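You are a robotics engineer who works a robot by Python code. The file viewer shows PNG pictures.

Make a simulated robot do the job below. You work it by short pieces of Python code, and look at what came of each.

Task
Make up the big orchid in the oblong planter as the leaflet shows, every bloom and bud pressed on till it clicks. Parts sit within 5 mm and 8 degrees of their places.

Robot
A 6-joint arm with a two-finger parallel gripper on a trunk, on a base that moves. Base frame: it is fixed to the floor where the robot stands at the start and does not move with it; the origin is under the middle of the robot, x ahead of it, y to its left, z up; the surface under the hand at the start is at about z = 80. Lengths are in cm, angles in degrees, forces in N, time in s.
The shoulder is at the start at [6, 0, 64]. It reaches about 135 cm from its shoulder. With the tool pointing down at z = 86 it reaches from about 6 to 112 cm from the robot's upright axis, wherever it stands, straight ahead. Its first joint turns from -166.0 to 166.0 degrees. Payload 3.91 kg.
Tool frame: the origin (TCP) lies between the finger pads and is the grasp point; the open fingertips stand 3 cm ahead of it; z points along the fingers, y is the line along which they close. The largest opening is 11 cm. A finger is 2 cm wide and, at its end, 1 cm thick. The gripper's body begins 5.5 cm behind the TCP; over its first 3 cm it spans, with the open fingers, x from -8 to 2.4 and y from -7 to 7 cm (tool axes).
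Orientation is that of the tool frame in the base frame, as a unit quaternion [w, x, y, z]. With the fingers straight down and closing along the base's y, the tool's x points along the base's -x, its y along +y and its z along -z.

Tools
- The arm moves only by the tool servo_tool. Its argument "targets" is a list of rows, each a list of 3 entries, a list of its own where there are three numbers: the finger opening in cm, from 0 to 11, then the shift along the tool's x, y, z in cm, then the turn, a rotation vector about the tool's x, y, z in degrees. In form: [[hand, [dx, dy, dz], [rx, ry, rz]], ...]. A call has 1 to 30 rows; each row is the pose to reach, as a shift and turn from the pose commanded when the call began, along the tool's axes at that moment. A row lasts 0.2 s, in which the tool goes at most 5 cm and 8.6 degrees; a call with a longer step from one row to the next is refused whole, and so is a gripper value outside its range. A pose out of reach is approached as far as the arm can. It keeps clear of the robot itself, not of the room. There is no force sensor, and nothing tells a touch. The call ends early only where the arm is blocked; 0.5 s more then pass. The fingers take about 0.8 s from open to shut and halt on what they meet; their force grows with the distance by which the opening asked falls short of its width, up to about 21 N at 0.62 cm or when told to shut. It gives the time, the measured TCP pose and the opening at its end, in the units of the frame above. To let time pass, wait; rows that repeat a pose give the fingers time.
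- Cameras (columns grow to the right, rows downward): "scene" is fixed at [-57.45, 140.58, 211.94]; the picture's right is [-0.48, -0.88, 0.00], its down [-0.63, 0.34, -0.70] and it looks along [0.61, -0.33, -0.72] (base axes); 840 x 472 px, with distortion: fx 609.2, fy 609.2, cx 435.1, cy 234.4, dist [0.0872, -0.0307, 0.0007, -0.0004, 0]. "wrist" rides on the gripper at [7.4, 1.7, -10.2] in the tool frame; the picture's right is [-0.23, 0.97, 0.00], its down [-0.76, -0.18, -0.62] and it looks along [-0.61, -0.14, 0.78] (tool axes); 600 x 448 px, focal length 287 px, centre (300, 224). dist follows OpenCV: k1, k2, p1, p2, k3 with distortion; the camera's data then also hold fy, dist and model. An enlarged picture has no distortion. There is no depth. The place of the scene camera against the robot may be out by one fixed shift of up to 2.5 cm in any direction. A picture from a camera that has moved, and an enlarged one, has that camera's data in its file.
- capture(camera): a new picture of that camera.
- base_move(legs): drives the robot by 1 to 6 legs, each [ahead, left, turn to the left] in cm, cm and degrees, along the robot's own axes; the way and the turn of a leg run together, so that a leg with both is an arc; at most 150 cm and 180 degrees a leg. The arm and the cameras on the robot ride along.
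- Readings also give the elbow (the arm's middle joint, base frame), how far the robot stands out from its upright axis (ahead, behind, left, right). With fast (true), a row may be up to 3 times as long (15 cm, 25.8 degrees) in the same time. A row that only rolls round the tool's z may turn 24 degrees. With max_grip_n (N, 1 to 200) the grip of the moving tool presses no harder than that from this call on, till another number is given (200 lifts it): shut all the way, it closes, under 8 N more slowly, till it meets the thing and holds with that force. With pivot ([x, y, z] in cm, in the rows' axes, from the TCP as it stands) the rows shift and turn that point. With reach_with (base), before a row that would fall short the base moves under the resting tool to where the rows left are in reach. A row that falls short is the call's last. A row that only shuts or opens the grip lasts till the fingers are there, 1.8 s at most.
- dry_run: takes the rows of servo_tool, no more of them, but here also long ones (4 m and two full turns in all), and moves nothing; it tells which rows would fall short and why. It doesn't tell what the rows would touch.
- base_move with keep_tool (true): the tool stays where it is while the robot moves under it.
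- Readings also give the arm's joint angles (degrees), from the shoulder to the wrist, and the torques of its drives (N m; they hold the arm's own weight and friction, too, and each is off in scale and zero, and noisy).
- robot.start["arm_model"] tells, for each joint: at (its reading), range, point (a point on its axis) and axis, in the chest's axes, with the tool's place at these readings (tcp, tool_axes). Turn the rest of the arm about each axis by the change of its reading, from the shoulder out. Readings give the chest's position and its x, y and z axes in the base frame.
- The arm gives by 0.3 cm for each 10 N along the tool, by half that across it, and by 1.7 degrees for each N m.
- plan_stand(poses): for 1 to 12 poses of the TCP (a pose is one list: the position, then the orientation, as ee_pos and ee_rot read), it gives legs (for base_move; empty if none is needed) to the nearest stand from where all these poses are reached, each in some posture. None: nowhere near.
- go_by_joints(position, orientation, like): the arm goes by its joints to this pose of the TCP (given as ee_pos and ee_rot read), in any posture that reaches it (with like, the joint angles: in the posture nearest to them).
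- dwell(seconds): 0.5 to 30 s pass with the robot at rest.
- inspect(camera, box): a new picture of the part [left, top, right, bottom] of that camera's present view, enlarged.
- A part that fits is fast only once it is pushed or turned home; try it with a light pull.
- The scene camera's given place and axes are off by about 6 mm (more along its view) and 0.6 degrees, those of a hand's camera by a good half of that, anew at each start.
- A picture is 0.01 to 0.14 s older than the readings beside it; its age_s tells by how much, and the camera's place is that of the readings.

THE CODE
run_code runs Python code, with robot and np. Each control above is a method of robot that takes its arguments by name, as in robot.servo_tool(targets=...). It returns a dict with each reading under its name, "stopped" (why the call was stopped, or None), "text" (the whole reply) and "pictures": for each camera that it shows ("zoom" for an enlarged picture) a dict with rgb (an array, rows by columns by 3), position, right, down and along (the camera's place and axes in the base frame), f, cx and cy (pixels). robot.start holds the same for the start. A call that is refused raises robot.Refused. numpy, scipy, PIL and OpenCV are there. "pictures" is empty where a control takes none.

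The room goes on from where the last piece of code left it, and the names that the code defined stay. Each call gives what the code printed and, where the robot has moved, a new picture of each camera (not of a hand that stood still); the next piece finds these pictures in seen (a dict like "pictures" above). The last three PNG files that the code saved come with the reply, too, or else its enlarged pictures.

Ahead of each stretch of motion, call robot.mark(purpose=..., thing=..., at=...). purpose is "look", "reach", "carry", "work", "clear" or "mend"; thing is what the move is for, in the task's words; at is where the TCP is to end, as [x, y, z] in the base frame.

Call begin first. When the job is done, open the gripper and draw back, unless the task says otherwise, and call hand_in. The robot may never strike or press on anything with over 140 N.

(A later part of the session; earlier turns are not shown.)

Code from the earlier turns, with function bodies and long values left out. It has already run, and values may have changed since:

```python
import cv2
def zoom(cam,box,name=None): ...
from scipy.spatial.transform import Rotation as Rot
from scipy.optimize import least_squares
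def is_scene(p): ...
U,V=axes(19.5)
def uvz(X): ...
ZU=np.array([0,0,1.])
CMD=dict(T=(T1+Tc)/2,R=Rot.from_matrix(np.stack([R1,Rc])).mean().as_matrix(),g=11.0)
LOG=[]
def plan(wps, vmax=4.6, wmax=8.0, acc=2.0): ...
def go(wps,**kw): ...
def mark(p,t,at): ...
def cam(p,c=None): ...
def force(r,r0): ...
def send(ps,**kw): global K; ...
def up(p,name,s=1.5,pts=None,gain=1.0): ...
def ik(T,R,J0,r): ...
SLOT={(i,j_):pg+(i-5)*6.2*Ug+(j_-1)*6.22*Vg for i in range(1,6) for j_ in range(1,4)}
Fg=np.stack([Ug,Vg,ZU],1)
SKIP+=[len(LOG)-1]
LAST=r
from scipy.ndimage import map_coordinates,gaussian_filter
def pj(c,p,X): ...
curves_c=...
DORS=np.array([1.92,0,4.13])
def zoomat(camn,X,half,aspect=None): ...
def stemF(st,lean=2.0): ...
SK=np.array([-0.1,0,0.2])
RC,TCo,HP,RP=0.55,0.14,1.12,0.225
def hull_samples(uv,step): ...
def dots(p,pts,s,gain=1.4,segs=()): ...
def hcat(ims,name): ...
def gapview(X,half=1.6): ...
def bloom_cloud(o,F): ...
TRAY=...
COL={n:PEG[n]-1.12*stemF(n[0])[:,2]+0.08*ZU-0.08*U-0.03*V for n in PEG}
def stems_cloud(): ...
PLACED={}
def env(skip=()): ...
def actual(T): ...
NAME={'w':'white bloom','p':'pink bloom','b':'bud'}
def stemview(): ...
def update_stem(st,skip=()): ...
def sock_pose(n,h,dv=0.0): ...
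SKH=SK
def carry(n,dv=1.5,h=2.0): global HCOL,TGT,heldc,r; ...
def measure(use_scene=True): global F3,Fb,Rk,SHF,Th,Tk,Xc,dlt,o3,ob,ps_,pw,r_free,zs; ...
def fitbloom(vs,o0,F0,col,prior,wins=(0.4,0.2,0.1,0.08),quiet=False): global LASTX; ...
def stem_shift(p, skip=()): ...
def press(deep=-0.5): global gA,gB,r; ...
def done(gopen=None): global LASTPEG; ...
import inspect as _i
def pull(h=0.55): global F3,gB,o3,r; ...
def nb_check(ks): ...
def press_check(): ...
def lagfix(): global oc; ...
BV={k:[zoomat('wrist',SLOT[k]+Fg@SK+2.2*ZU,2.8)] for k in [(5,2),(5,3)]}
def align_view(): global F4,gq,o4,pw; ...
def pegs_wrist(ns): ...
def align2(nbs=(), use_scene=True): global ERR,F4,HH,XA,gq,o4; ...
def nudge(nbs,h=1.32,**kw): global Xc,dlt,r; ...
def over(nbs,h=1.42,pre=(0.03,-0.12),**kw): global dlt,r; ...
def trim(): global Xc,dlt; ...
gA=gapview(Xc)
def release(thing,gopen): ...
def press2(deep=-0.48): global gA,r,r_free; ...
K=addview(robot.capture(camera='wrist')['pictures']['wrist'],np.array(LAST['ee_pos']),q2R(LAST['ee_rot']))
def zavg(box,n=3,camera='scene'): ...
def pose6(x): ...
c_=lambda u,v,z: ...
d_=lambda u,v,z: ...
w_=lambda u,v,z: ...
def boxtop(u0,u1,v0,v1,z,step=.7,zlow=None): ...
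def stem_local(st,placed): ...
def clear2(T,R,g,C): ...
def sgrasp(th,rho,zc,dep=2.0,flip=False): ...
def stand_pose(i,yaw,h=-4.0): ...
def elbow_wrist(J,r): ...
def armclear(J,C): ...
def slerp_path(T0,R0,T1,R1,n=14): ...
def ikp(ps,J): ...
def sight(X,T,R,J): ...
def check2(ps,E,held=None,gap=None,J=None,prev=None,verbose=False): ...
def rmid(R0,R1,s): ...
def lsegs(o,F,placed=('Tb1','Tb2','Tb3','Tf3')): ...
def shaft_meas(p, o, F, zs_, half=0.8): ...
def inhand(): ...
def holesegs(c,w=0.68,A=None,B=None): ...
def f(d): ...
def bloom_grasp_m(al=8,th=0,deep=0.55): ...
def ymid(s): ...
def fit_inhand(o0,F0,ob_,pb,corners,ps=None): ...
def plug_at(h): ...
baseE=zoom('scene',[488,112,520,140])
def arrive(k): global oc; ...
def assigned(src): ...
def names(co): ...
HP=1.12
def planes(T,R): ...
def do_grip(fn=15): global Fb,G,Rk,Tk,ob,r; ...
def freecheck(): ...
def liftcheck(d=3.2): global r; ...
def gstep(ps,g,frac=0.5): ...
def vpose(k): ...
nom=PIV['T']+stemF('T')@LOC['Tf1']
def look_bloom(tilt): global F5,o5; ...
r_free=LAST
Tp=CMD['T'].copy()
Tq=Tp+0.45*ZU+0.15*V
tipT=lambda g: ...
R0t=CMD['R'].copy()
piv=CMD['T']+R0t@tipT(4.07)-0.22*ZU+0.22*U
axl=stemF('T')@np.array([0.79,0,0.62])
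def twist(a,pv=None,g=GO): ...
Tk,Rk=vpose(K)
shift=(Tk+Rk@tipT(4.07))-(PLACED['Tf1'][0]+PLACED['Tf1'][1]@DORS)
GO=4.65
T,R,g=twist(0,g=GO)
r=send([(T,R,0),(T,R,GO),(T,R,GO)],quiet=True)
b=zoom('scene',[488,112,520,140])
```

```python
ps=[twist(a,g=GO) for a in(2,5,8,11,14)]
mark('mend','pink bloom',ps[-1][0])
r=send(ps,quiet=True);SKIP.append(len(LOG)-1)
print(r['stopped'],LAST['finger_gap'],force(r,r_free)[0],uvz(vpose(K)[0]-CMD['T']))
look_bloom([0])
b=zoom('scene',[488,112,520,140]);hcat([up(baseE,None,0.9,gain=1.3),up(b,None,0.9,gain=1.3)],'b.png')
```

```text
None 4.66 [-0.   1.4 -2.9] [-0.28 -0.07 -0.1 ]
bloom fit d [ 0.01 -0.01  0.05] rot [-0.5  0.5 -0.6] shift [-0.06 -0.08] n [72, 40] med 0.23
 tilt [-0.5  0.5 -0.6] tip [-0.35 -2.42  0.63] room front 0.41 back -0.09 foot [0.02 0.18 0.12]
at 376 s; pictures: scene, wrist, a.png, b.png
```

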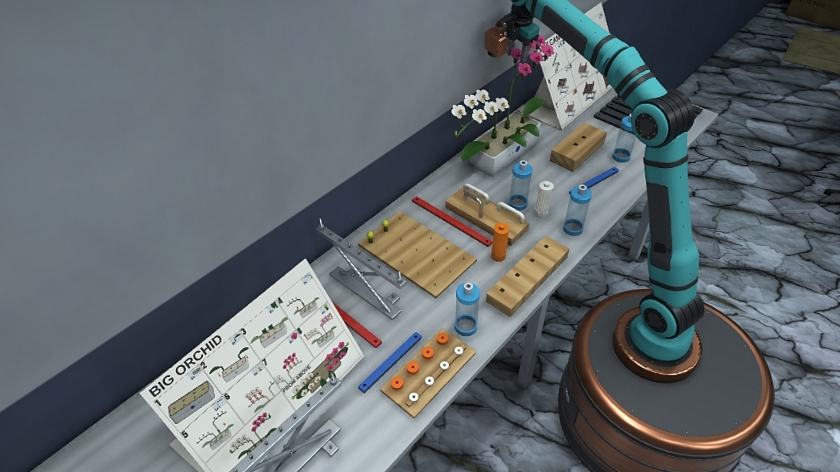

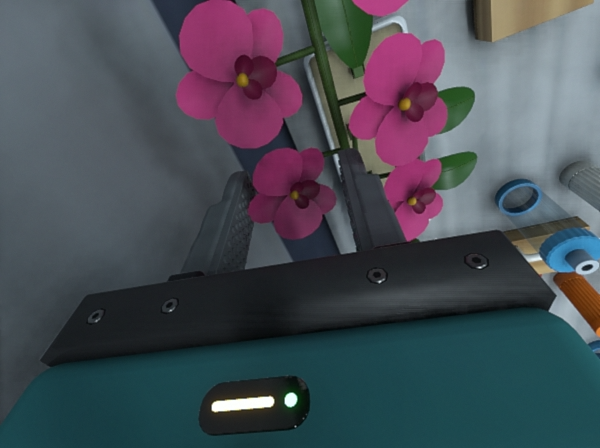

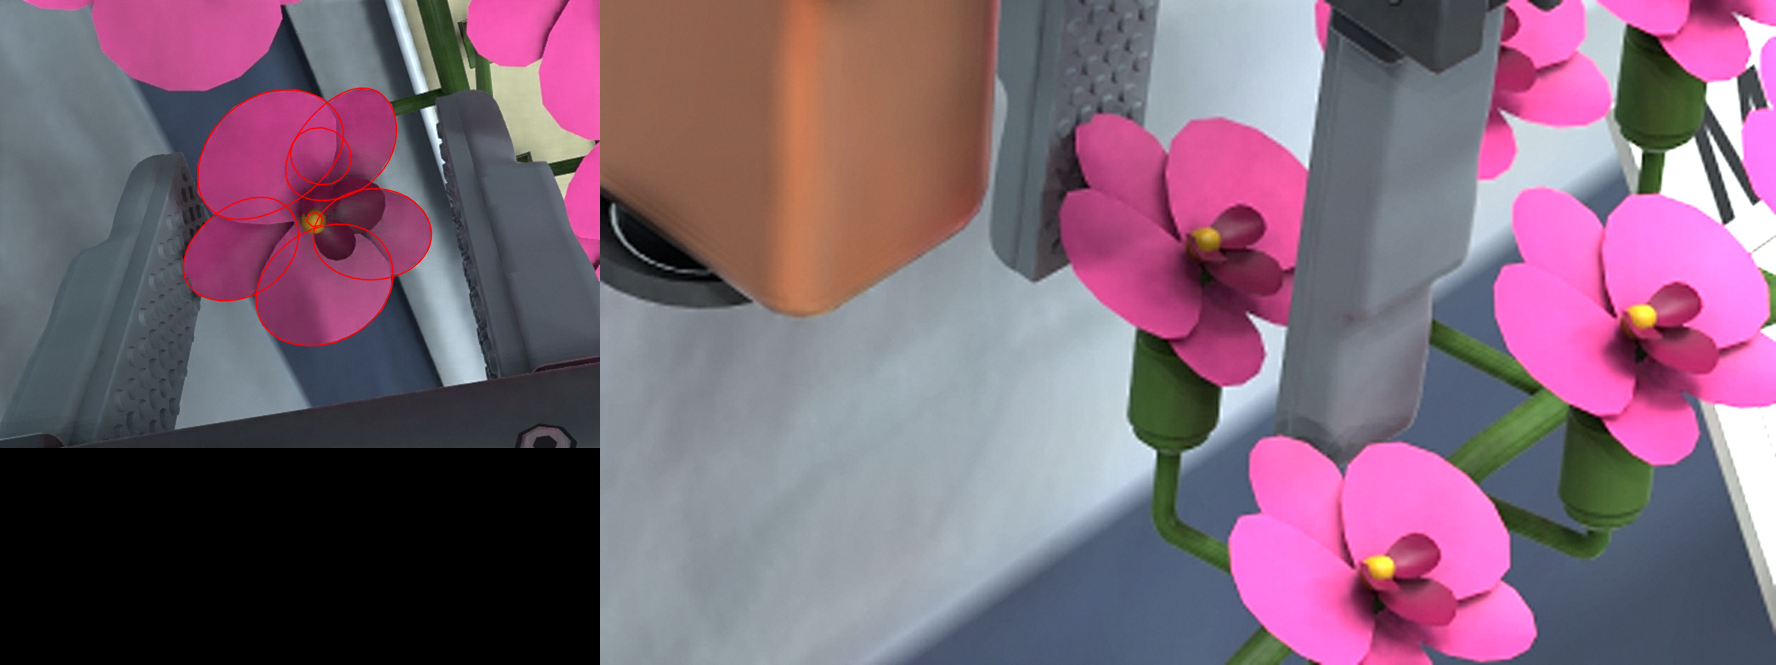

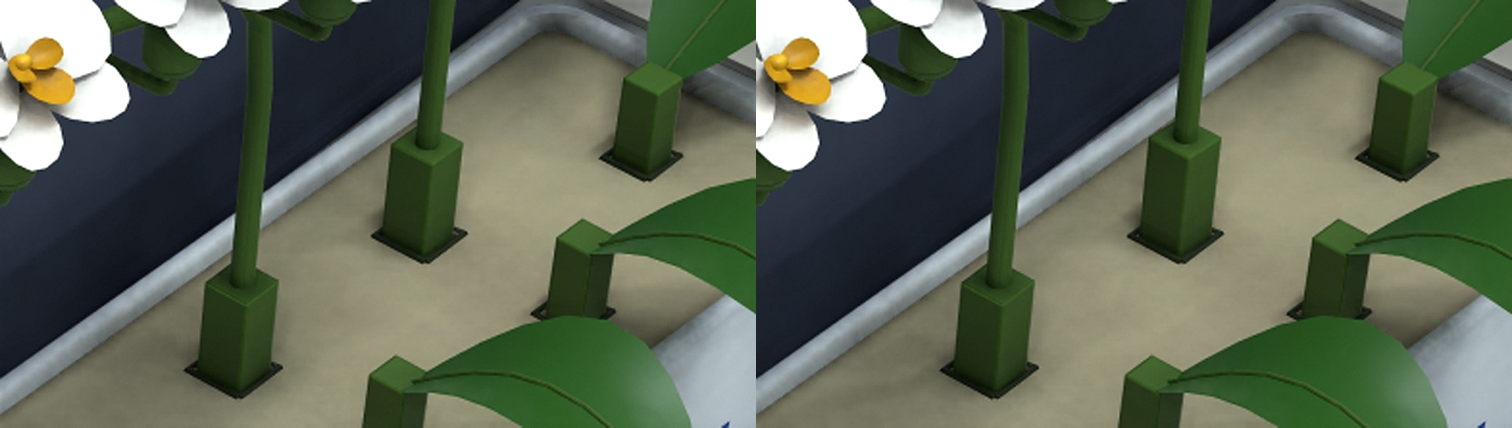

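```python
ax2=stemF('T')@np.array([np.cos(np.radians(22)),0,np.sin(np.radians(22))])
R14=twist(14,g=GO)[1]
def twist2(a,g=GO,pv=None):
    R=Rot.from_rotvec(-np.radians(a)*ax2).as_matrix()@R14
    return ((piv if pv is None else pv)-R@tipT(g),R,g)
Tk,Rk=vpose(K)
for a in(7,14,21):
    T,R,g=twist2(a);Tv=T+(Tk-CMD['T']);Rv=R@CMD['R'].T@Rk
    d=(Tv+Rv@tipT(g))-(PLACED['Tf1'][0]+PLACED['Tf1'][1]@DORS)
    out={n:min(clear2(Tv,Rv,g,bloom_cloud(PLACED[n][0]+d,PLACED[n][1])).values()) for n in('Tb1','Tb2','Tf2','Sb1','Sf1') if n in PLACED}
    X=(bloom_cloud(PLACED['Tf1'][0]+d,PLACED['Tf1'][1])[:,:3]-Tv)@Rv;m=np.abs(X[:,0])<1.05
    print(a,uvz(T),out,'own front',round(g/2-X[m,1].max(),2),planes(Tv,Rv),clear2(Tv,Rv,g,stems_cloud()))
ps=[twist2(a) for a in(2,5,8,11,14)]
mark('mend','pink bloom',ps[-1][0])
r=send(ps,quiet=True);SKIP.append(len(LOG)-1)
print(r['stopped'],LAST['finger_gap'],force(r,r_free)[0],uvz(vpose(K)[0]-CMD['T']))
look_bloom([0])
b=zoom('scene',[488,112,520,140]);hcat([up(baseE,None,0.9,gain=1.3),up(b,None,0.9,gain=1.3)],'b.png')
```

```text
7 [ 90.73   4.46 112.84] {'Tb1': 0.82, 'Tb2': 0.75, 'Tf2': 2.2, 'Sb1': 10.28, 'Sf1': 8.43} own front 0.45 {'wall': np.float64(2.2), 'table': np.float64(34.0)} {'finger': 2.01, 'body': 8.68, 'gopro': 9.37, 'cam': 13.22, 'back': 13.49}
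14 [ 90.74   4.62 112.82] {'Tb1': 0.76, 'Tb2': 0.89, 'Tf2': 2.14, 'Sb1': 8.93, 'Sf1': 7.26} own front 0.41 {'wall': np.float64(2.0), 'table': np.float64(32.5)} {'finger': 1.91, 'body': 8.59, 'gopro': 9.16, 'cam': 13.91, 'back': 13.39}
21 [ 90.76   4.77 112.77] {'Tb1': 0.69, 'Tb2': 0.98, 'Tf2': 2.04, 'Sb1': 7.71, 'Sf1': 5.82} own front 0.37 {'wall': np.float64(1.5), 'table': np.float64(31.0)} {'finger': 1.81, 'body': 8.48, 'gopro': 8.64, 'cam': 14.37, 'back': 13.28}
None 4.66 [-2.4  1.4 -3.5] [-0.3  -0.04 -0.08]
bloom fit d [-0.16 -0.29 -0.11] rot [-0.4  0.   1.6] shift [-0.02 -0.1 ] n [80, 22] med 0.26
 tilt [-0.4  0.   1.6] tip [-0.17 -2.27  0.84] room front 0.15 back 0.05 foot [-0.15 -0.07 -0.05]
at 378 s; pictures: scene, wrist, a.png, b.png
```

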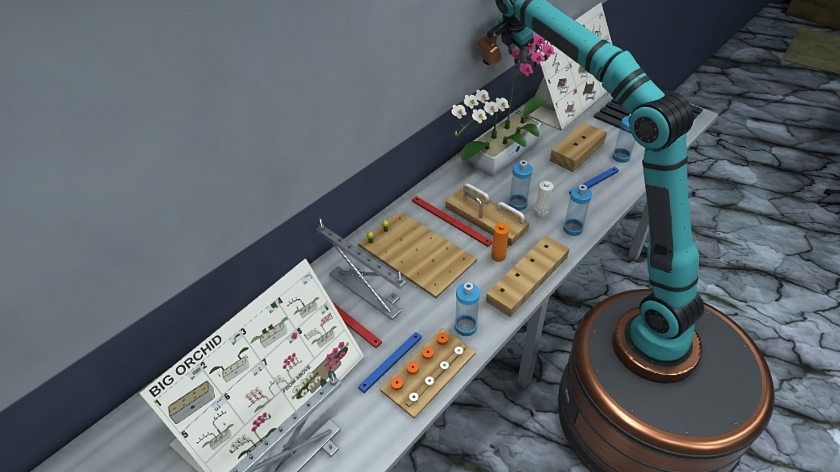

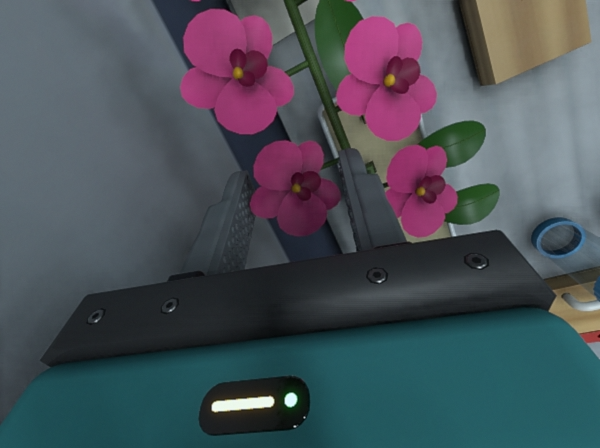

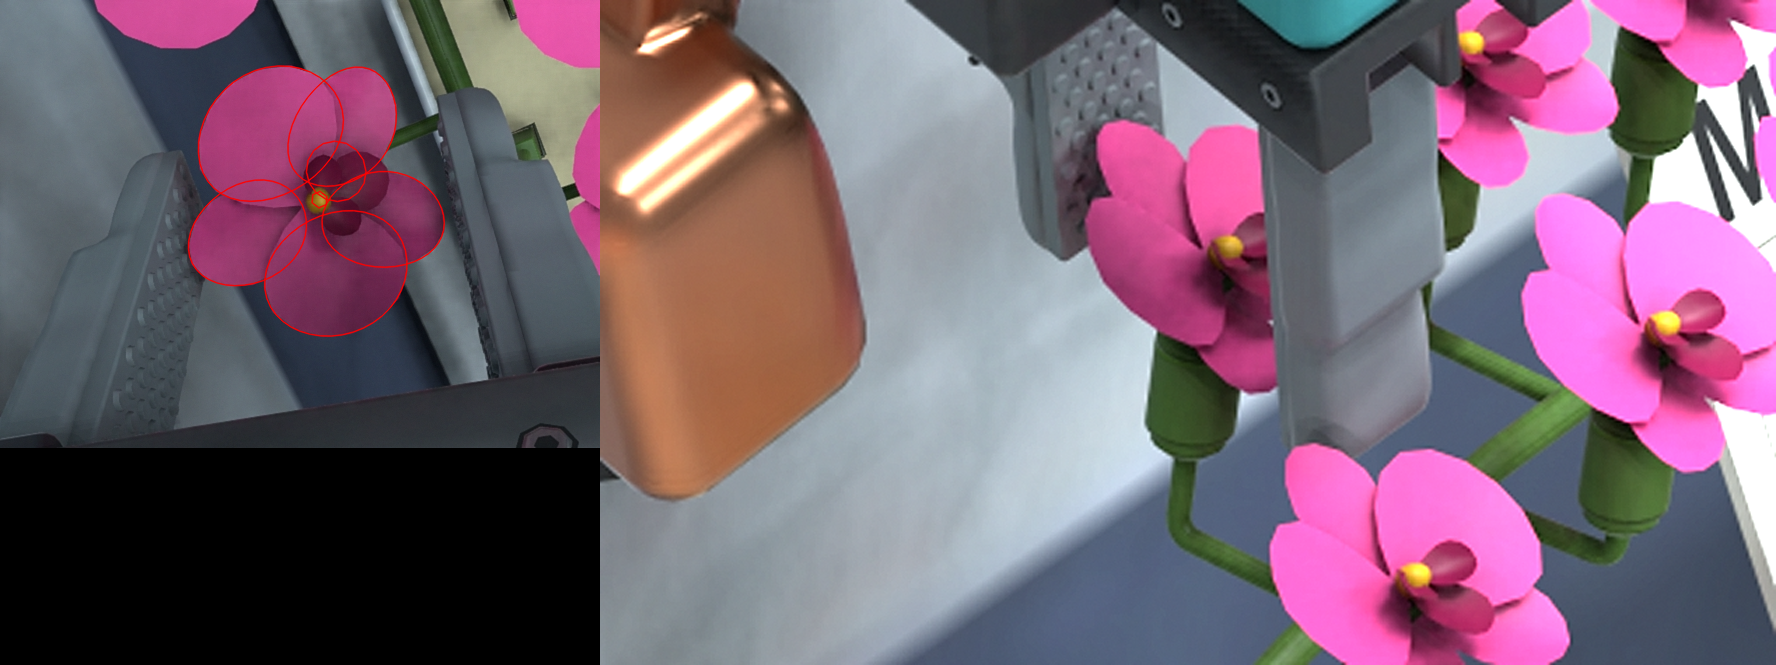

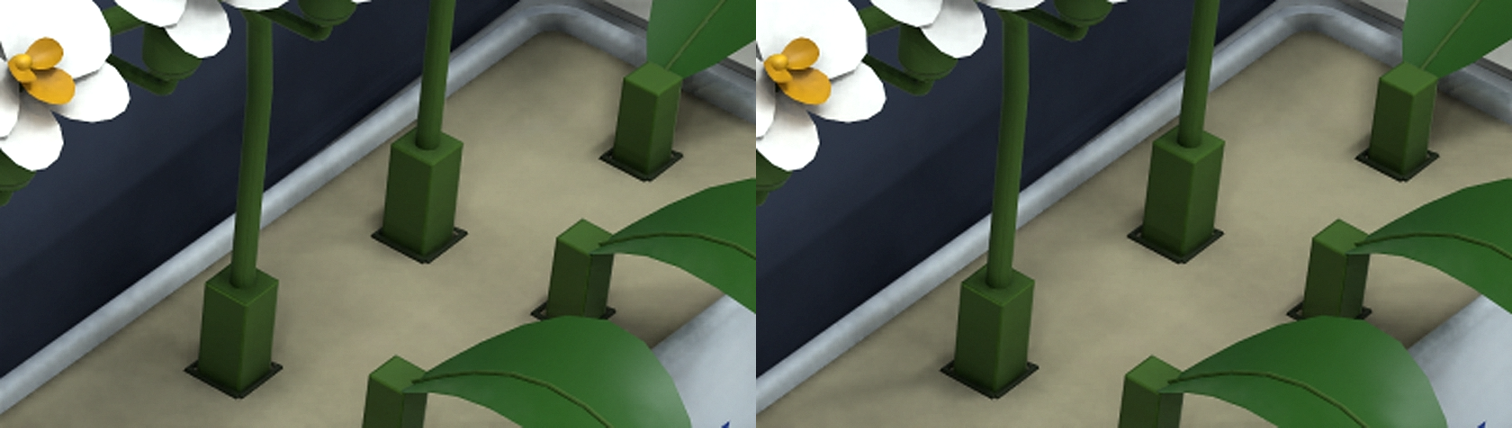

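```python
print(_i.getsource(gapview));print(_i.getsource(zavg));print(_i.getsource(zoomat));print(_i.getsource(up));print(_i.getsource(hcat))
g1=gapview(nom)
print(type(g1))
hcat([up(gA,None,1.0,gain=2.2),up(g1,None,1.0,gain=2.2)],'a.png')
E=env(skip=('Tf1',))
ps=plan([dict(T=CMD['T']-3.5*CMD['R'][:,2],g=5.4,v=1.5)],acc=1.5)
ps=[(T,R,5.4) for T,R,_ in ps]
check2(ps,E,verbose=True)
```

```text
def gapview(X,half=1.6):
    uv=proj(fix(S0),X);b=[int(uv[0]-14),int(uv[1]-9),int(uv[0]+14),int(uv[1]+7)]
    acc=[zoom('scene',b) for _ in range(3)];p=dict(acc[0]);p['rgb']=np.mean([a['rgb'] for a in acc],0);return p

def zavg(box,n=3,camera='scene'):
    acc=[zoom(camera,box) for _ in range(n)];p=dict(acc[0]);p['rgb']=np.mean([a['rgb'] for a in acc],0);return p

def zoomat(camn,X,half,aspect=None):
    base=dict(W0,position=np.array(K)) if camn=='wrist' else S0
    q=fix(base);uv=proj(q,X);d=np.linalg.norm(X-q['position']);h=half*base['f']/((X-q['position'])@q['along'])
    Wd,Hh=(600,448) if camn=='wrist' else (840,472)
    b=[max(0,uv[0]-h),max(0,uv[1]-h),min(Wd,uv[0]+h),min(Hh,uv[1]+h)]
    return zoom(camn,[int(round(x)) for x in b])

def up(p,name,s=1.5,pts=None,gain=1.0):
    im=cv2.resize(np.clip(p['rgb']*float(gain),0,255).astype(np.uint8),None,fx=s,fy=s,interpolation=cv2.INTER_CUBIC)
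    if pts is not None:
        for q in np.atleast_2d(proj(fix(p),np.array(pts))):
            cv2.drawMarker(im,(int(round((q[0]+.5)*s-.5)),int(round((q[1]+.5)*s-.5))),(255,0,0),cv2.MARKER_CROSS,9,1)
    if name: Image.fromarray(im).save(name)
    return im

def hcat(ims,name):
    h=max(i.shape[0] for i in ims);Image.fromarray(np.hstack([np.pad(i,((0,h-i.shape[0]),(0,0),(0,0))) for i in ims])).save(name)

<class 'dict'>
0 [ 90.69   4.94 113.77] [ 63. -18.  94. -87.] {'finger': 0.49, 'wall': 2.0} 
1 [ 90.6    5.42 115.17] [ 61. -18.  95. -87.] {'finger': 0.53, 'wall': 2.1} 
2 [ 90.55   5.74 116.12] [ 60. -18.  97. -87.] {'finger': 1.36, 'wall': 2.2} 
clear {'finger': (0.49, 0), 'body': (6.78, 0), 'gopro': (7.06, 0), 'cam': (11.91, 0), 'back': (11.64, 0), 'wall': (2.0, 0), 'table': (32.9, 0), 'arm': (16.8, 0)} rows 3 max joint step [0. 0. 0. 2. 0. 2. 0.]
at 378 s; pictures: a.png
```

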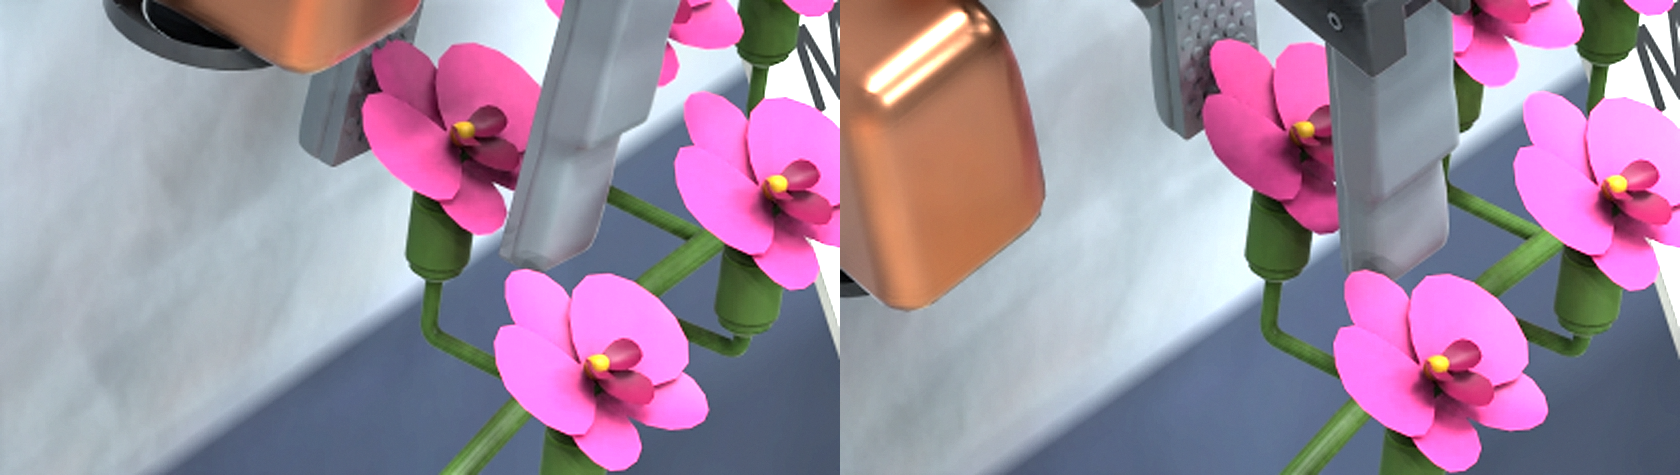

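```python
ps=plan([dict(T=CMD['T']-3.5*CMD['R'][:,2],g=5.4,v=1.2)],acc=1.5)
ps=[(CMD['T'].copy(),CMD['R'].copy(),5.4)]+[(T,R,5.4) for T,R,_ in ps]
mark('clear','pink bloom',ps[-1][0])
r=send(ps,quiet=True)
print(r['stopped'],LAST['finger_gap'])
b=zoom('scene',[488,112,520,140]);hcat([up(baseE,None,0.9,gain=1.3),up(b,None,0.9,gain=1.3)],'b.png')
g2=gapview(nom);hcat([up(gA,None,1.0,gain=2.2),up(g2,None,1.0,gain=2.2)],'a.png')
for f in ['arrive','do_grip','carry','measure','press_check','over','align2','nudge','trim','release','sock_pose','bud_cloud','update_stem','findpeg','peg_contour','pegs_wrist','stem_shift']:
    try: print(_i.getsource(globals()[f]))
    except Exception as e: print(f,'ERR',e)
```

```text
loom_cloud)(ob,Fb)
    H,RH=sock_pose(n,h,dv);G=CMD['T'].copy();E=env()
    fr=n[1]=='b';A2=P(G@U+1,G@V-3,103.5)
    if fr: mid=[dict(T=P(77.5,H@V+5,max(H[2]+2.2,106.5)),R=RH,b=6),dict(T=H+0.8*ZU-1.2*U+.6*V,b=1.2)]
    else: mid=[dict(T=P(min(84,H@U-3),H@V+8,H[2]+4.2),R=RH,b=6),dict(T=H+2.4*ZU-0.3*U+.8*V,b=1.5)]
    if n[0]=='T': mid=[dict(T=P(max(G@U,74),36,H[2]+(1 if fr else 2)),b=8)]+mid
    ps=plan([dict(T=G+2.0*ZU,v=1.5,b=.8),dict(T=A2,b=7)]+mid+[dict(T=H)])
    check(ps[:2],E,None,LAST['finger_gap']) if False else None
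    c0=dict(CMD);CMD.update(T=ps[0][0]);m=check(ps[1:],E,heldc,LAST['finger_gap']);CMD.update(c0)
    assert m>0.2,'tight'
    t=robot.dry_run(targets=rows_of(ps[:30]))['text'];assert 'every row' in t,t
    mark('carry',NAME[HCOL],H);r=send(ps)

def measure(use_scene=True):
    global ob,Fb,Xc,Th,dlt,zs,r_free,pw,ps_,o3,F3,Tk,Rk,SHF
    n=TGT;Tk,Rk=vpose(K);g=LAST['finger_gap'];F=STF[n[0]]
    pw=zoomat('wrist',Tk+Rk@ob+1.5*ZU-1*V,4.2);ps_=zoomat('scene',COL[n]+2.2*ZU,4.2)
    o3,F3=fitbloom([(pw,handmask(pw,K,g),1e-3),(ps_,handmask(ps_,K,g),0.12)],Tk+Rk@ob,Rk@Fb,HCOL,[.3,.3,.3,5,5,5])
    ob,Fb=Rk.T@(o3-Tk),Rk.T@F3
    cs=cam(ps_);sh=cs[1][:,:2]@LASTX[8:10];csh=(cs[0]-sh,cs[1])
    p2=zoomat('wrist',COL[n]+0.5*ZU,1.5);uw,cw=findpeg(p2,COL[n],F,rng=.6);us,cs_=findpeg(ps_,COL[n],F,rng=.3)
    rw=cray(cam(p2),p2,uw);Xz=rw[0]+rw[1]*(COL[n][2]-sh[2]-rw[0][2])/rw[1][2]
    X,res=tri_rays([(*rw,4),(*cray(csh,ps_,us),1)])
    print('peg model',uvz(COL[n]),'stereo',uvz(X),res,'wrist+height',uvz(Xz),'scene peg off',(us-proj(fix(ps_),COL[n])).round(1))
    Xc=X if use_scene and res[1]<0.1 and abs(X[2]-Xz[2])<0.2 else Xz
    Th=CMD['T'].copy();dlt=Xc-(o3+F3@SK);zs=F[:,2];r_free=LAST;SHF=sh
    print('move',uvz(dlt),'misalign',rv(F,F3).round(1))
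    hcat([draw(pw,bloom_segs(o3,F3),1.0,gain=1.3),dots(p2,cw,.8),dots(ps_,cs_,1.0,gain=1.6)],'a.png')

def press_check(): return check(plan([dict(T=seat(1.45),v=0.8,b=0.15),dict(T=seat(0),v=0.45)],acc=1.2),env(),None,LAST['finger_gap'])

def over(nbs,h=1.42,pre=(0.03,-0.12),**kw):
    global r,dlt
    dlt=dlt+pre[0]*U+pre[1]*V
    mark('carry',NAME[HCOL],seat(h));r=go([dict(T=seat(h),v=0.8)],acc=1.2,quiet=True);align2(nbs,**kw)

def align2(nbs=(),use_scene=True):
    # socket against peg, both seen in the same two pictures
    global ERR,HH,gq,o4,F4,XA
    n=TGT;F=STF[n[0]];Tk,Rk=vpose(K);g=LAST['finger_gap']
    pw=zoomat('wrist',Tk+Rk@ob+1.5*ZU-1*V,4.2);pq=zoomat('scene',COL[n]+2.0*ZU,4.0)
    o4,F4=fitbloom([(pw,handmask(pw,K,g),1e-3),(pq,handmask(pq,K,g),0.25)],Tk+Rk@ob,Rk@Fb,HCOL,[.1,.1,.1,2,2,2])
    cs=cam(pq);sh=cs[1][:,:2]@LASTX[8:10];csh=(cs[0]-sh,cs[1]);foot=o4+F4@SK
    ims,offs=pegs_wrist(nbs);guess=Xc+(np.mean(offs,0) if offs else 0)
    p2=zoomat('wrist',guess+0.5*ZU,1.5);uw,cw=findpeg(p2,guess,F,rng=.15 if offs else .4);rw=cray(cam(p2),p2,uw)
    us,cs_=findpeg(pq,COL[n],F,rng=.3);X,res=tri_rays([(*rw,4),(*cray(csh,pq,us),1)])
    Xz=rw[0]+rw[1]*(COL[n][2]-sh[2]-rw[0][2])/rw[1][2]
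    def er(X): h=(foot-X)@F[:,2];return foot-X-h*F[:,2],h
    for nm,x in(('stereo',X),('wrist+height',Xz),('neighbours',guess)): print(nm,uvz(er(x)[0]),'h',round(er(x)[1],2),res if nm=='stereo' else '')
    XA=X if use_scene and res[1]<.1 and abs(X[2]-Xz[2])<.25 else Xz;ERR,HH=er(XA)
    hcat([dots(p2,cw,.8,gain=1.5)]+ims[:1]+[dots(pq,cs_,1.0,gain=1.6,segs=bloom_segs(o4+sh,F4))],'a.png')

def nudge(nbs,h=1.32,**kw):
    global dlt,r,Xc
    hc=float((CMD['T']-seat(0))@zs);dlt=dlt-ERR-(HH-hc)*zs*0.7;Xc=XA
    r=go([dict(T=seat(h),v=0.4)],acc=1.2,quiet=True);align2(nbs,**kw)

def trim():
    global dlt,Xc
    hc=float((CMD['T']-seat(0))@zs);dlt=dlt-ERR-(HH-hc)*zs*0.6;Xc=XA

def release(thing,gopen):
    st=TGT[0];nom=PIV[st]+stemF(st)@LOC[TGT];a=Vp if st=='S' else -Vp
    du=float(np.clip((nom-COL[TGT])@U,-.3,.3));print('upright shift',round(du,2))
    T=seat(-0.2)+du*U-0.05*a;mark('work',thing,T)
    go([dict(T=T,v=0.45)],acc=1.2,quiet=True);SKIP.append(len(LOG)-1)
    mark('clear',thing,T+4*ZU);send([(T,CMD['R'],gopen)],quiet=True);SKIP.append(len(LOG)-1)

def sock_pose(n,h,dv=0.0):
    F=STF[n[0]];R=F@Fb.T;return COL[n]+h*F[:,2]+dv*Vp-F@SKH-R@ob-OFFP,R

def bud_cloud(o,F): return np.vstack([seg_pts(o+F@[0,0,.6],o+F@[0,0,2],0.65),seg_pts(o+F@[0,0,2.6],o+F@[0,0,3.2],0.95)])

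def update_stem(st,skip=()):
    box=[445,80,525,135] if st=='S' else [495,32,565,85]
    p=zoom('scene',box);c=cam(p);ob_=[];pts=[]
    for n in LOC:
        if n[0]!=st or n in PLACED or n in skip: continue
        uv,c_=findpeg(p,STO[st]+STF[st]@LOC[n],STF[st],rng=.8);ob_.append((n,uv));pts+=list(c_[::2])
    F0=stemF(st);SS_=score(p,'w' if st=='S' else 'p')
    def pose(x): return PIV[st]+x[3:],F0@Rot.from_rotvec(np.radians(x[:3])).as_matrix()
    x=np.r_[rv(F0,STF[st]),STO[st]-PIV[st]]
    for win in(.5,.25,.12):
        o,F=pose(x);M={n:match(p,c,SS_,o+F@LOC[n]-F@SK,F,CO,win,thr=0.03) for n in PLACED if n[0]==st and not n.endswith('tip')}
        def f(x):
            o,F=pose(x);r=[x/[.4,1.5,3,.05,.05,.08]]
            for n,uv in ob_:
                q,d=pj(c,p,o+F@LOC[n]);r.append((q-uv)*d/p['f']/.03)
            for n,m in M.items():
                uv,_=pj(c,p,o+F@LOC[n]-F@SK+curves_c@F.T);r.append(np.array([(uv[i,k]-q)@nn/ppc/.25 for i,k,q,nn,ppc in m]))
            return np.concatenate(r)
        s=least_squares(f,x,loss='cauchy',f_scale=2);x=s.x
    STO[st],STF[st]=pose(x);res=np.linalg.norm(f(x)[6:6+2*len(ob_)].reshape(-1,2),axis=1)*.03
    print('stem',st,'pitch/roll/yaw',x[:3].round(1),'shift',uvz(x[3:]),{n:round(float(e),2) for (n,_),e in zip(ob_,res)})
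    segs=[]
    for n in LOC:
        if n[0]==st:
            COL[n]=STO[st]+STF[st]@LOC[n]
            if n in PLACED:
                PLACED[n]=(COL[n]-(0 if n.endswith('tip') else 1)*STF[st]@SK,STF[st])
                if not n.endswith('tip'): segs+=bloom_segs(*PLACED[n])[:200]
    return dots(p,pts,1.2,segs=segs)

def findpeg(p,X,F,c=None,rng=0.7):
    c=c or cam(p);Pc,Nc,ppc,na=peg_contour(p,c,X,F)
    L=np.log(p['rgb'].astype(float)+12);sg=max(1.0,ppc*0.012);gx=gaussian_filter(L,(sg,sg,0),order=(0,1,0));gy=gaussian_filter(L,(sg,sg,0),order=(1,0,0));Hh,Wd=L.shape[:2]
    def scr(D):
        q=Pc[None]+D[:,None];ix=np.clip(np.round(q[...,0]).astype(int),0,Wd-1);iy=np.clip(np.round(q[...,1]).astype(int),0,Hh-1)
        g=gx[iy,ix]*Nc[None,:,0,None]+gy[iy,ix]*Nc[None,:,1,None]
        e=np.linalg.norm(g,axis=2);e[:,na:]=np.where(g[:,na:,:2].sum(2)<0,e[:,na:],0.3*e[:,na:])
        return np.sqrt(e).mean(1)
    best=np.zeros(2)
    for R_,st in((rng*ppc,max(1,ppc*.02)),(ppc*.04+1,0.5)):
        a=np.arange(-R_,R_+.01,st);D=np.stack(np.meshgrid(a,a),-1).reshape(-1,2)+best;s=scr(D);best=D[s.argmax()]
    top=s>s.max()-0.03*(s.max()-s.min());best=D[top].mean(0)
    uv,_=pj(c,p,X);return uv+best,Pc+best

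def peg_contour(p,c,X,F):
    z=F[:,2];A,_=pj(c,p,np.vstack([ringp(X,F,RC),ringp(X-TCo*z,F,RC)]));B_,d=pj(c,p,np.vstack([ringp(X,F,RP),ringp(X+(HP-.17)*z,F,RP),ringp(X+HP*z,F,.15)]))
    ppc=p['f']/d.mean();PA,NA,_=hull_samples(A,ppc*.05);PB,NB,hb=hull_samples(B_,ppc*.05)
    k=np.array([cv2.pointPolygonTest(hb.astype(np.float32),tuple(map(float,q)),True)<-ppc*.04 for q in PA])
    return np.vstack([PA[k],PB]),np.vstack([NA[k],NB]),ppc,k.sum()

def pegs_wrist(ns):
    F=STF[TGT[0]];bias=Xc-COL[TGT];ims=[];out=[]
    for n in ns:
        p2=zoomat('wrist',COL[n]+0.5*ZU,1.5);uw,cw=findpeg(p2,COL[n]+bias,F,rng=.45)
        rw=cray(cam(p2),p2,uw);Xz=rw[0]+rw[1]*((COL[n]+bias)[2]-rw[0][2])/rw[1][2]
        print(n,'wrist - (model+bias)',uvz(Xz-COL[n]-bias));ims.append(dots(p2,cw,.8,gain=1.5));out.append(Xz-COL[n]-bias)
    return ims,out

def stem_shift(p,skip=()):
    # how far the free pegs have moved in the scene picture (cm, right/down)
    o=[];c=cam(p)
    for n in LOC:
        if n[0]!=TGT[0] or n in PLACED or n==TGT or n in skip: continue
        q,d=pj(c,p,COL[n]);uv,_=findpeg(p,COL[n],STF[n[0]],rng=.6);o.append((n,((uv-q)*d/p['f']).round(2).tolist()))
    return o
at 380 s; pictures: scene, wrist, b.png, a.png
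```

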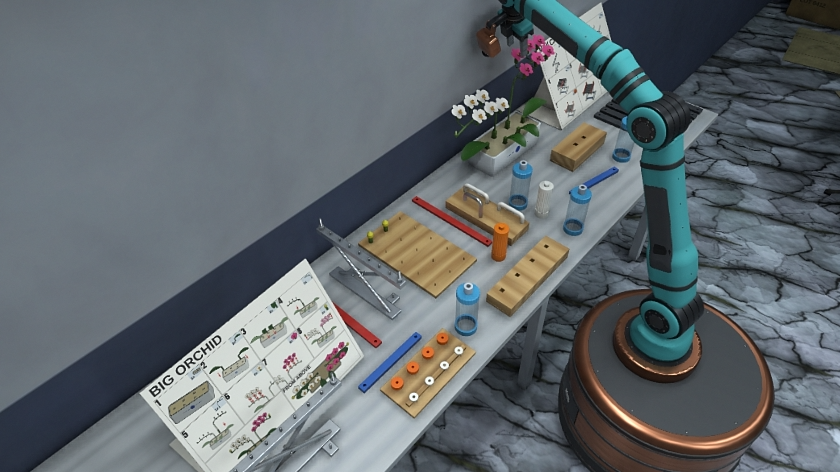

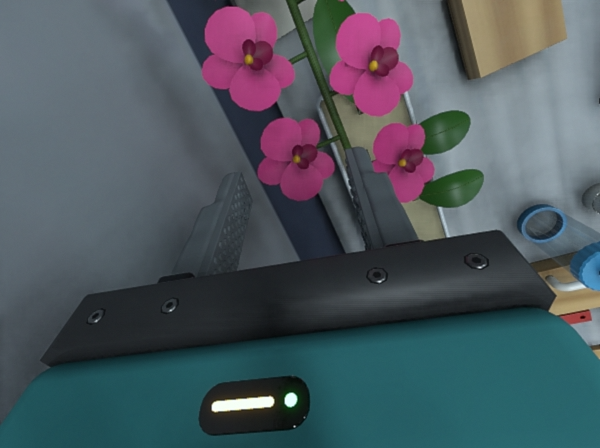

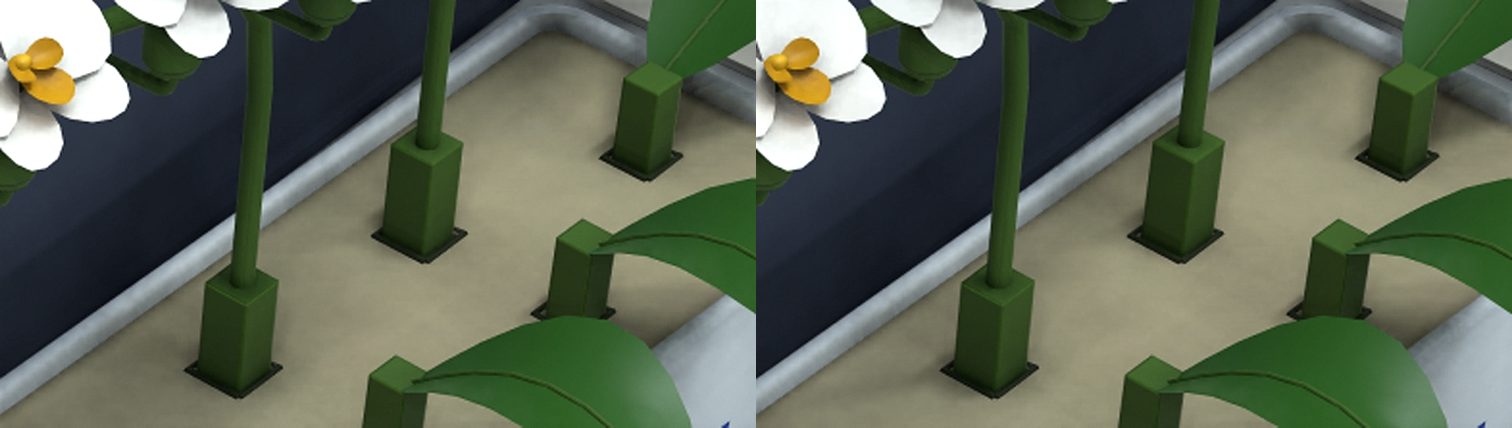

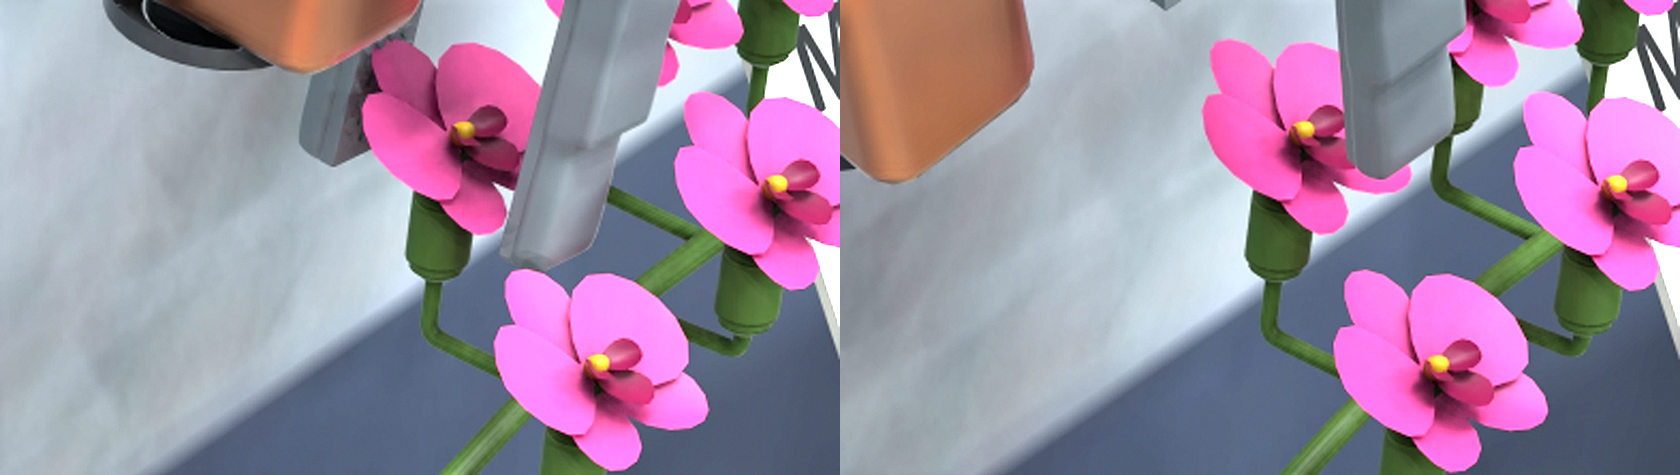

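```python
print(TRAY,{k:uvz(SLOT[k]+Fg@SK) for k in TRAY},{n:uvz(COL[n]) for n in COL},HP,RC,RP,TCo,SKH,NAME)
pl=zoom('scene',[215,330,365,430]);up(pl,'a.png',1.8)
pb=zavg([358,214,398,248]);up(pb,'b.png',1.2,gain=1.5)
hcat([up(BV[k][0],None,1.0,gain=1.5) for k in TRAY],'c.png')
```

```text
{(5, 2): 'b', (5, 3): 'b'} {(5, 2): array([88.71, 66.68, 81.05]), (5, 3): array([88.59, 72.9 , 81.05])} {'Sb1': array([85.01, 18.41, 99.96]), 'Sb2': array([ 85.  ,  24.03, 101.48]), 'Sb3': array([ 85.02,  29.6 , 101.57]), 'Sf1': array([ 90.53,  21.28, 101.86]), 'Sf2': array([ 90.54,  26.87, 102.74]), 'Sf3': array([ 90.59,  32.41, 102.01]), 'Stip': array([87.88, 36.42, 99.71]), 'Tb1': array([ 85.25,   6.94, 106.61]), 'Tb2': array([ 85.21,   1.33, 108.13]), 'Tb3': array([ 85.19,  -4.24, 108.2 ]), 'Tf1': array([ 90.79,   4.15, 108.35]), 'Tf2': array([ 90.76,  -1.44, 109.24]), 'Tf3': array([ 90.73,  -6.98, 108.52]), 'Ttip': array([ 87.94, -11.02, 106.28])} 1.12 0.55 0.225 0.14 [-0.1  0.   0.2] {'w': 'white bloom', 'p': 'pink bloom', 'b': 'bud'}
at 380 s; pictures: a.png, b.png, c.png
```

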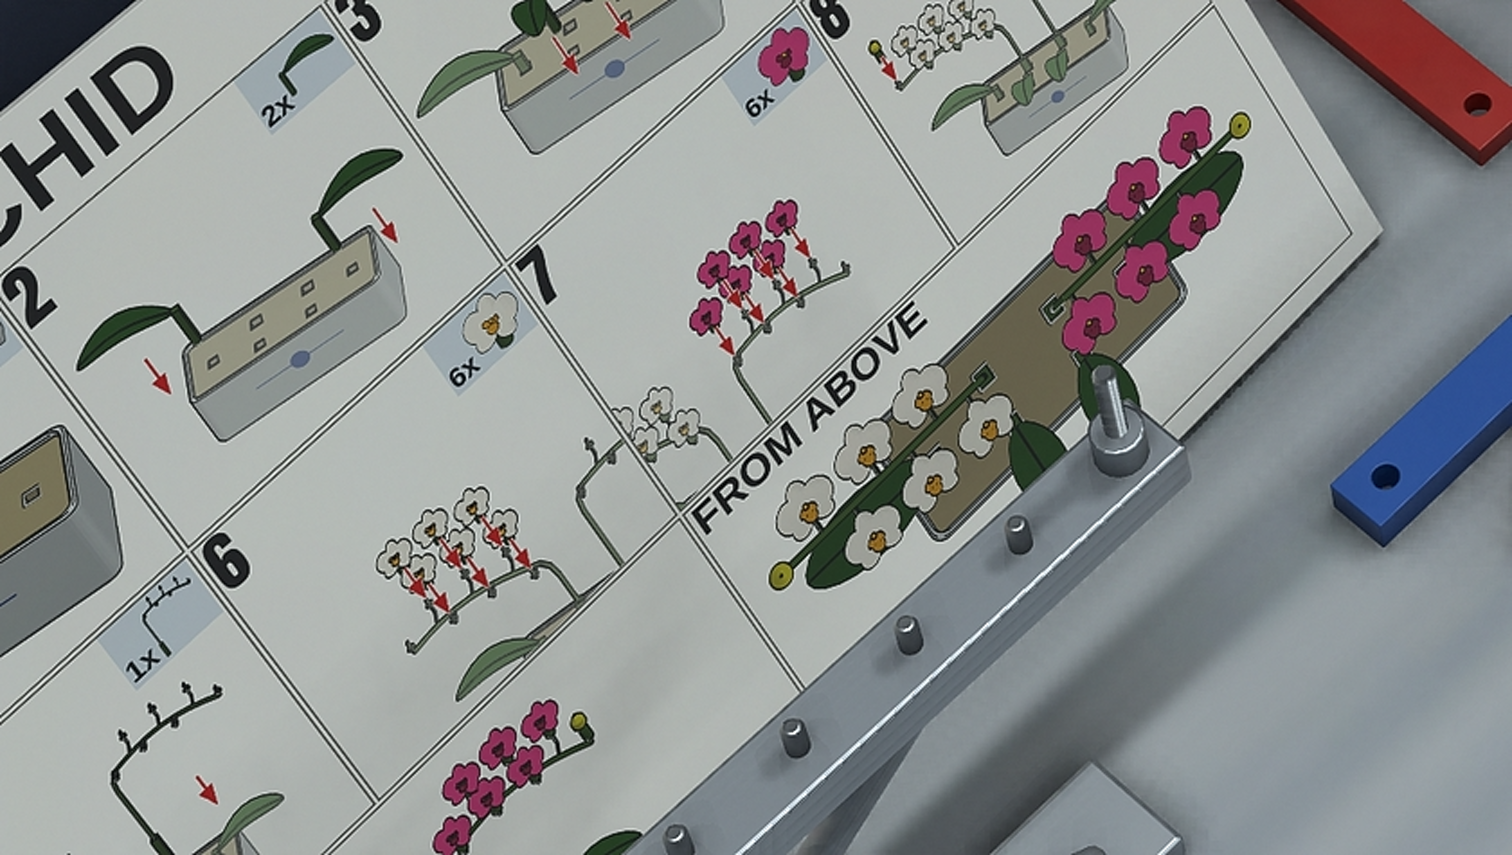

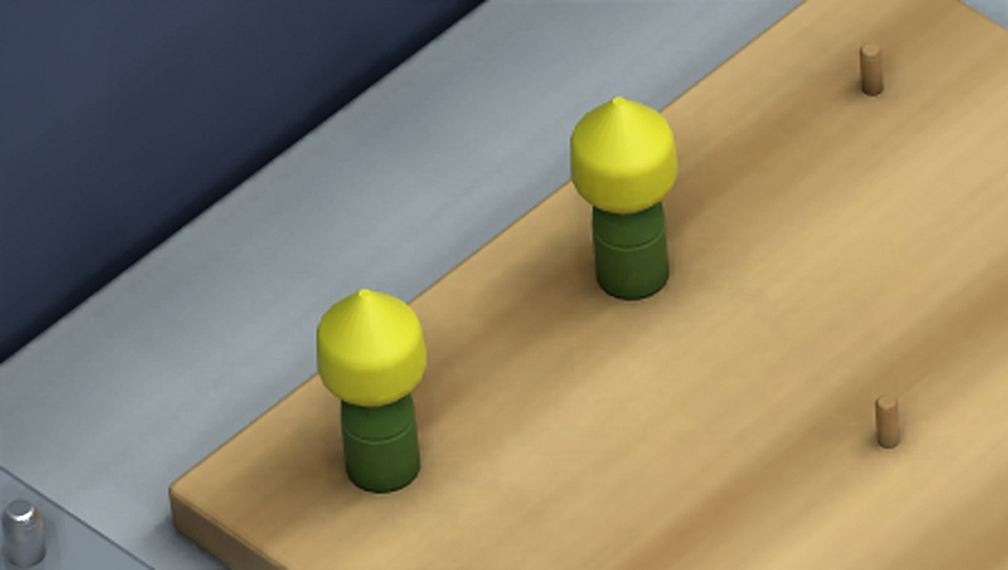

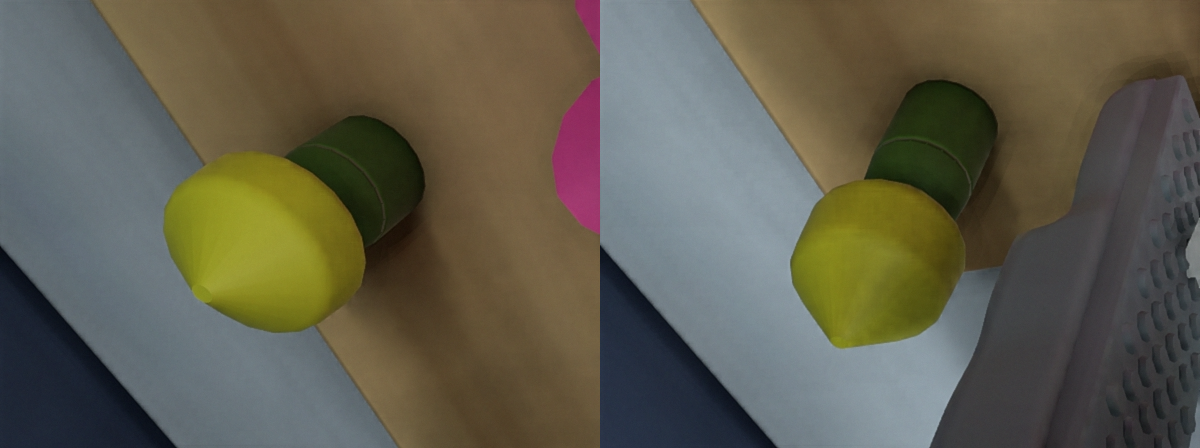

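```python
BP=np.array([0.65,1.15, 0.5,2.0, 0.92,2.5, 0.88,3.15, 4.2])
def budrings(o,F,bp):
    z=F[:,2];a=np.linspace(0,2*np.pi,48,endpoint=False);cir=np.cos(a)[:,None]*F[:,0]+np.sin(a)[:,None]*F[:,1]
    rg=lambda r,h:o+h*z+r*cir
    return np.vstack([rg(bp[0],0.03),rg(bp[0],bp[1])]),np.vstack([rg(bp[2],bp[3]),rg(bp[4],bp[5]),rg(bp[6],bp[7]),rg(0.07,bp[8])])
def budscore(p):
    im=gaussian_filter(p['rgb'].astype(float),(1,1,0));m=im.mean(2)
    return (im[...,1]-im[...,0])/(m+15),(im[...,1]-im[...,2])/(m+25)+0.5*np.log(m+20)*0
def budmatch(p,c,SS,o,F,bp,win,block=None):
    parts=budrings(o,F,bp);uv=[pj(c,p,X) for X in parts];ppc=p['f']/uv[1][1].mean();H_,W_=SS[0].shape;out=[]
    hs=[hull_samples(u[0],ppc*.1) for u in uv]
    top,_=pj(c,p,o+bp[1]*F[:,2]);ax=top-pj(c,p,o)[0];ax=ax/np.linalg.norm(ax)
    for i,(Q,N,hb) in enumerate(hs):
        for q,n in zip(Q,N):
            if i==0 and (cv2.pointPolygonTest(hs[1][2].astype(np.float32),tuple(map(float,q)),True)>-.12*ppc or n@ax>0.25): continue
            s=np.arange(-win*ppc,win*ppc+.1,0.5);L=q+s[:,None]*n
            if L.min()<2 or L[:,0].max()>W_-3 or L[:,1].max()>H_-3: continue
            if block is not None and block[int(q[1]),int(q[0])]: continue
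            g=-np.gradient(map_coordinates(SS[i],[L[:,1],L[:,0]],order=1),0.5);m=(g*(1-.3*np.abs(s)/s.max())).argmax()
            if g[m]<0.02 or m in(0,len(s)-1): continue
            out.append((i,L[m],n,ppc))
    return out
def budres(p,c,o,F,bp,M):
    if not M: return np.zeros(0)
    uv=[pj(c,p,X)[0] for X in budrings(o,F,bp)]
    return np.array([((uv[i]@n).max()-q@n)/ppc for i,q,n,ppc in M])
def fitbud(vs,o0,F0,prior,wins=(.4,.2,.1,.08),quiet=False):
    global LASTX,BM
    SS=[budscore(p) for p,_,_ in vs];CS=[cam(p) for p,_,_ in vs];x=np.zeros(6+2*len(vs));pv=np.array([0,0,2.8])
    def pose(x):
        F=F0@Rot.from_rotvec(np.radians(x[3:6])).as_matrix();return o0+F0@(pv+x[:3])-F@pv,F
    for win in wins:
        o,F=pose(x);BM=[budmatch(p,c,S,o+c[1][:,:2]@x[6+2*i:8+2*i],F,BP,win,b) for i,((p,b,_),c,S) in enumerate(zip(vs,CS,SS))]
        def f(x):
            o,F=pose(x);r=[x[:6]/np.array(prior)]+[x[6+2*i:8+2*i]/v[2] for i,v in enumerate(vs)]
            for i,((p,_,_),c,m) in enumerate(zip(vs,CS,BM)): r.append(budres(p,c,o+c[1][:,:2]@x[6+2*i:8+2*i],F,BP,m)/(0.04 if is_scene(p) else 0.025))
            return np.concatenate(r)
        x=least_squares(f,x,loss='cauchy',f_scale=1.5,diff_step=None,x_scale=1.0).x
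    LASTX=x
    if not quiet: print('bud fit d',x[:3].round(2),'rot',x[3:5].round(1),'shift',x[8:].round(2),'n',[len(m) for m in BM],'med',round(float(np.median(np.abs(f(x)[len(x):]))),2))
    return pose(x)
def budpts(p,o,F):
    c=cam(p);out=[]
    for X in budrings(o,F,BP):
        u,d=pj(c,p,X);out+=list(hull_samples(u,p['f']/d.mean()*.1)[0])
    return np.array(out)
# profile from the stored views
views=[(k,p) for k in TRAY for p in (BV[k][0],pb)]
CS=[cam(p) for _,p in views];SS=[budscore(p) for _,p in views];I3=np.eye(3)
x=np.r_[BP,np.zeros(2*len(views))]
for win in(.35,.2,.1,.07):
    og=lambda x,i:SLOT[views[i][0]]+Fg@SK+CS[i][1][:,:2]@x[9+2*i:11+2*i]
    MM=[budmatch(p,CS[i],SS[i],og(x,i),I3,x[:9],win) for i,(k,p) in enumerate(views)]
    f=lambda x:np.concatenate([(x[:9]-BP)/.15,x[9:]/.3]+[budres(p,CS[i],og(x,i),I3,x[:9],MM[i])/.025 for i,(k,p) in enumerate(views)])
    x=least_squares(f,x,loss='cauchy',f_scale=1.5).x
print(x[:9].round(2),x[9:].round(2),[len(m) for m in MM],np.median(np.abs(f(x)[17:])))
BP=x[:9].copy()
hcat([dots(p,budpts(p,og(x,i),I3),1.0,gain=1.4) for i,(k,p) in enumerate(views) if i!=3],'a.png')
```

```text
[0.63 1.24 0.5  2.05 0.92 2.53 0.87 3.38 4.33] [-0.01 -0.01 -0.03  0.01 -0.02 -0.05 -0.04 -0.01] [101, 98, 98, 99] 0.1805985831569718
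at 380 s; pictures: none, as the robot has not moved
```

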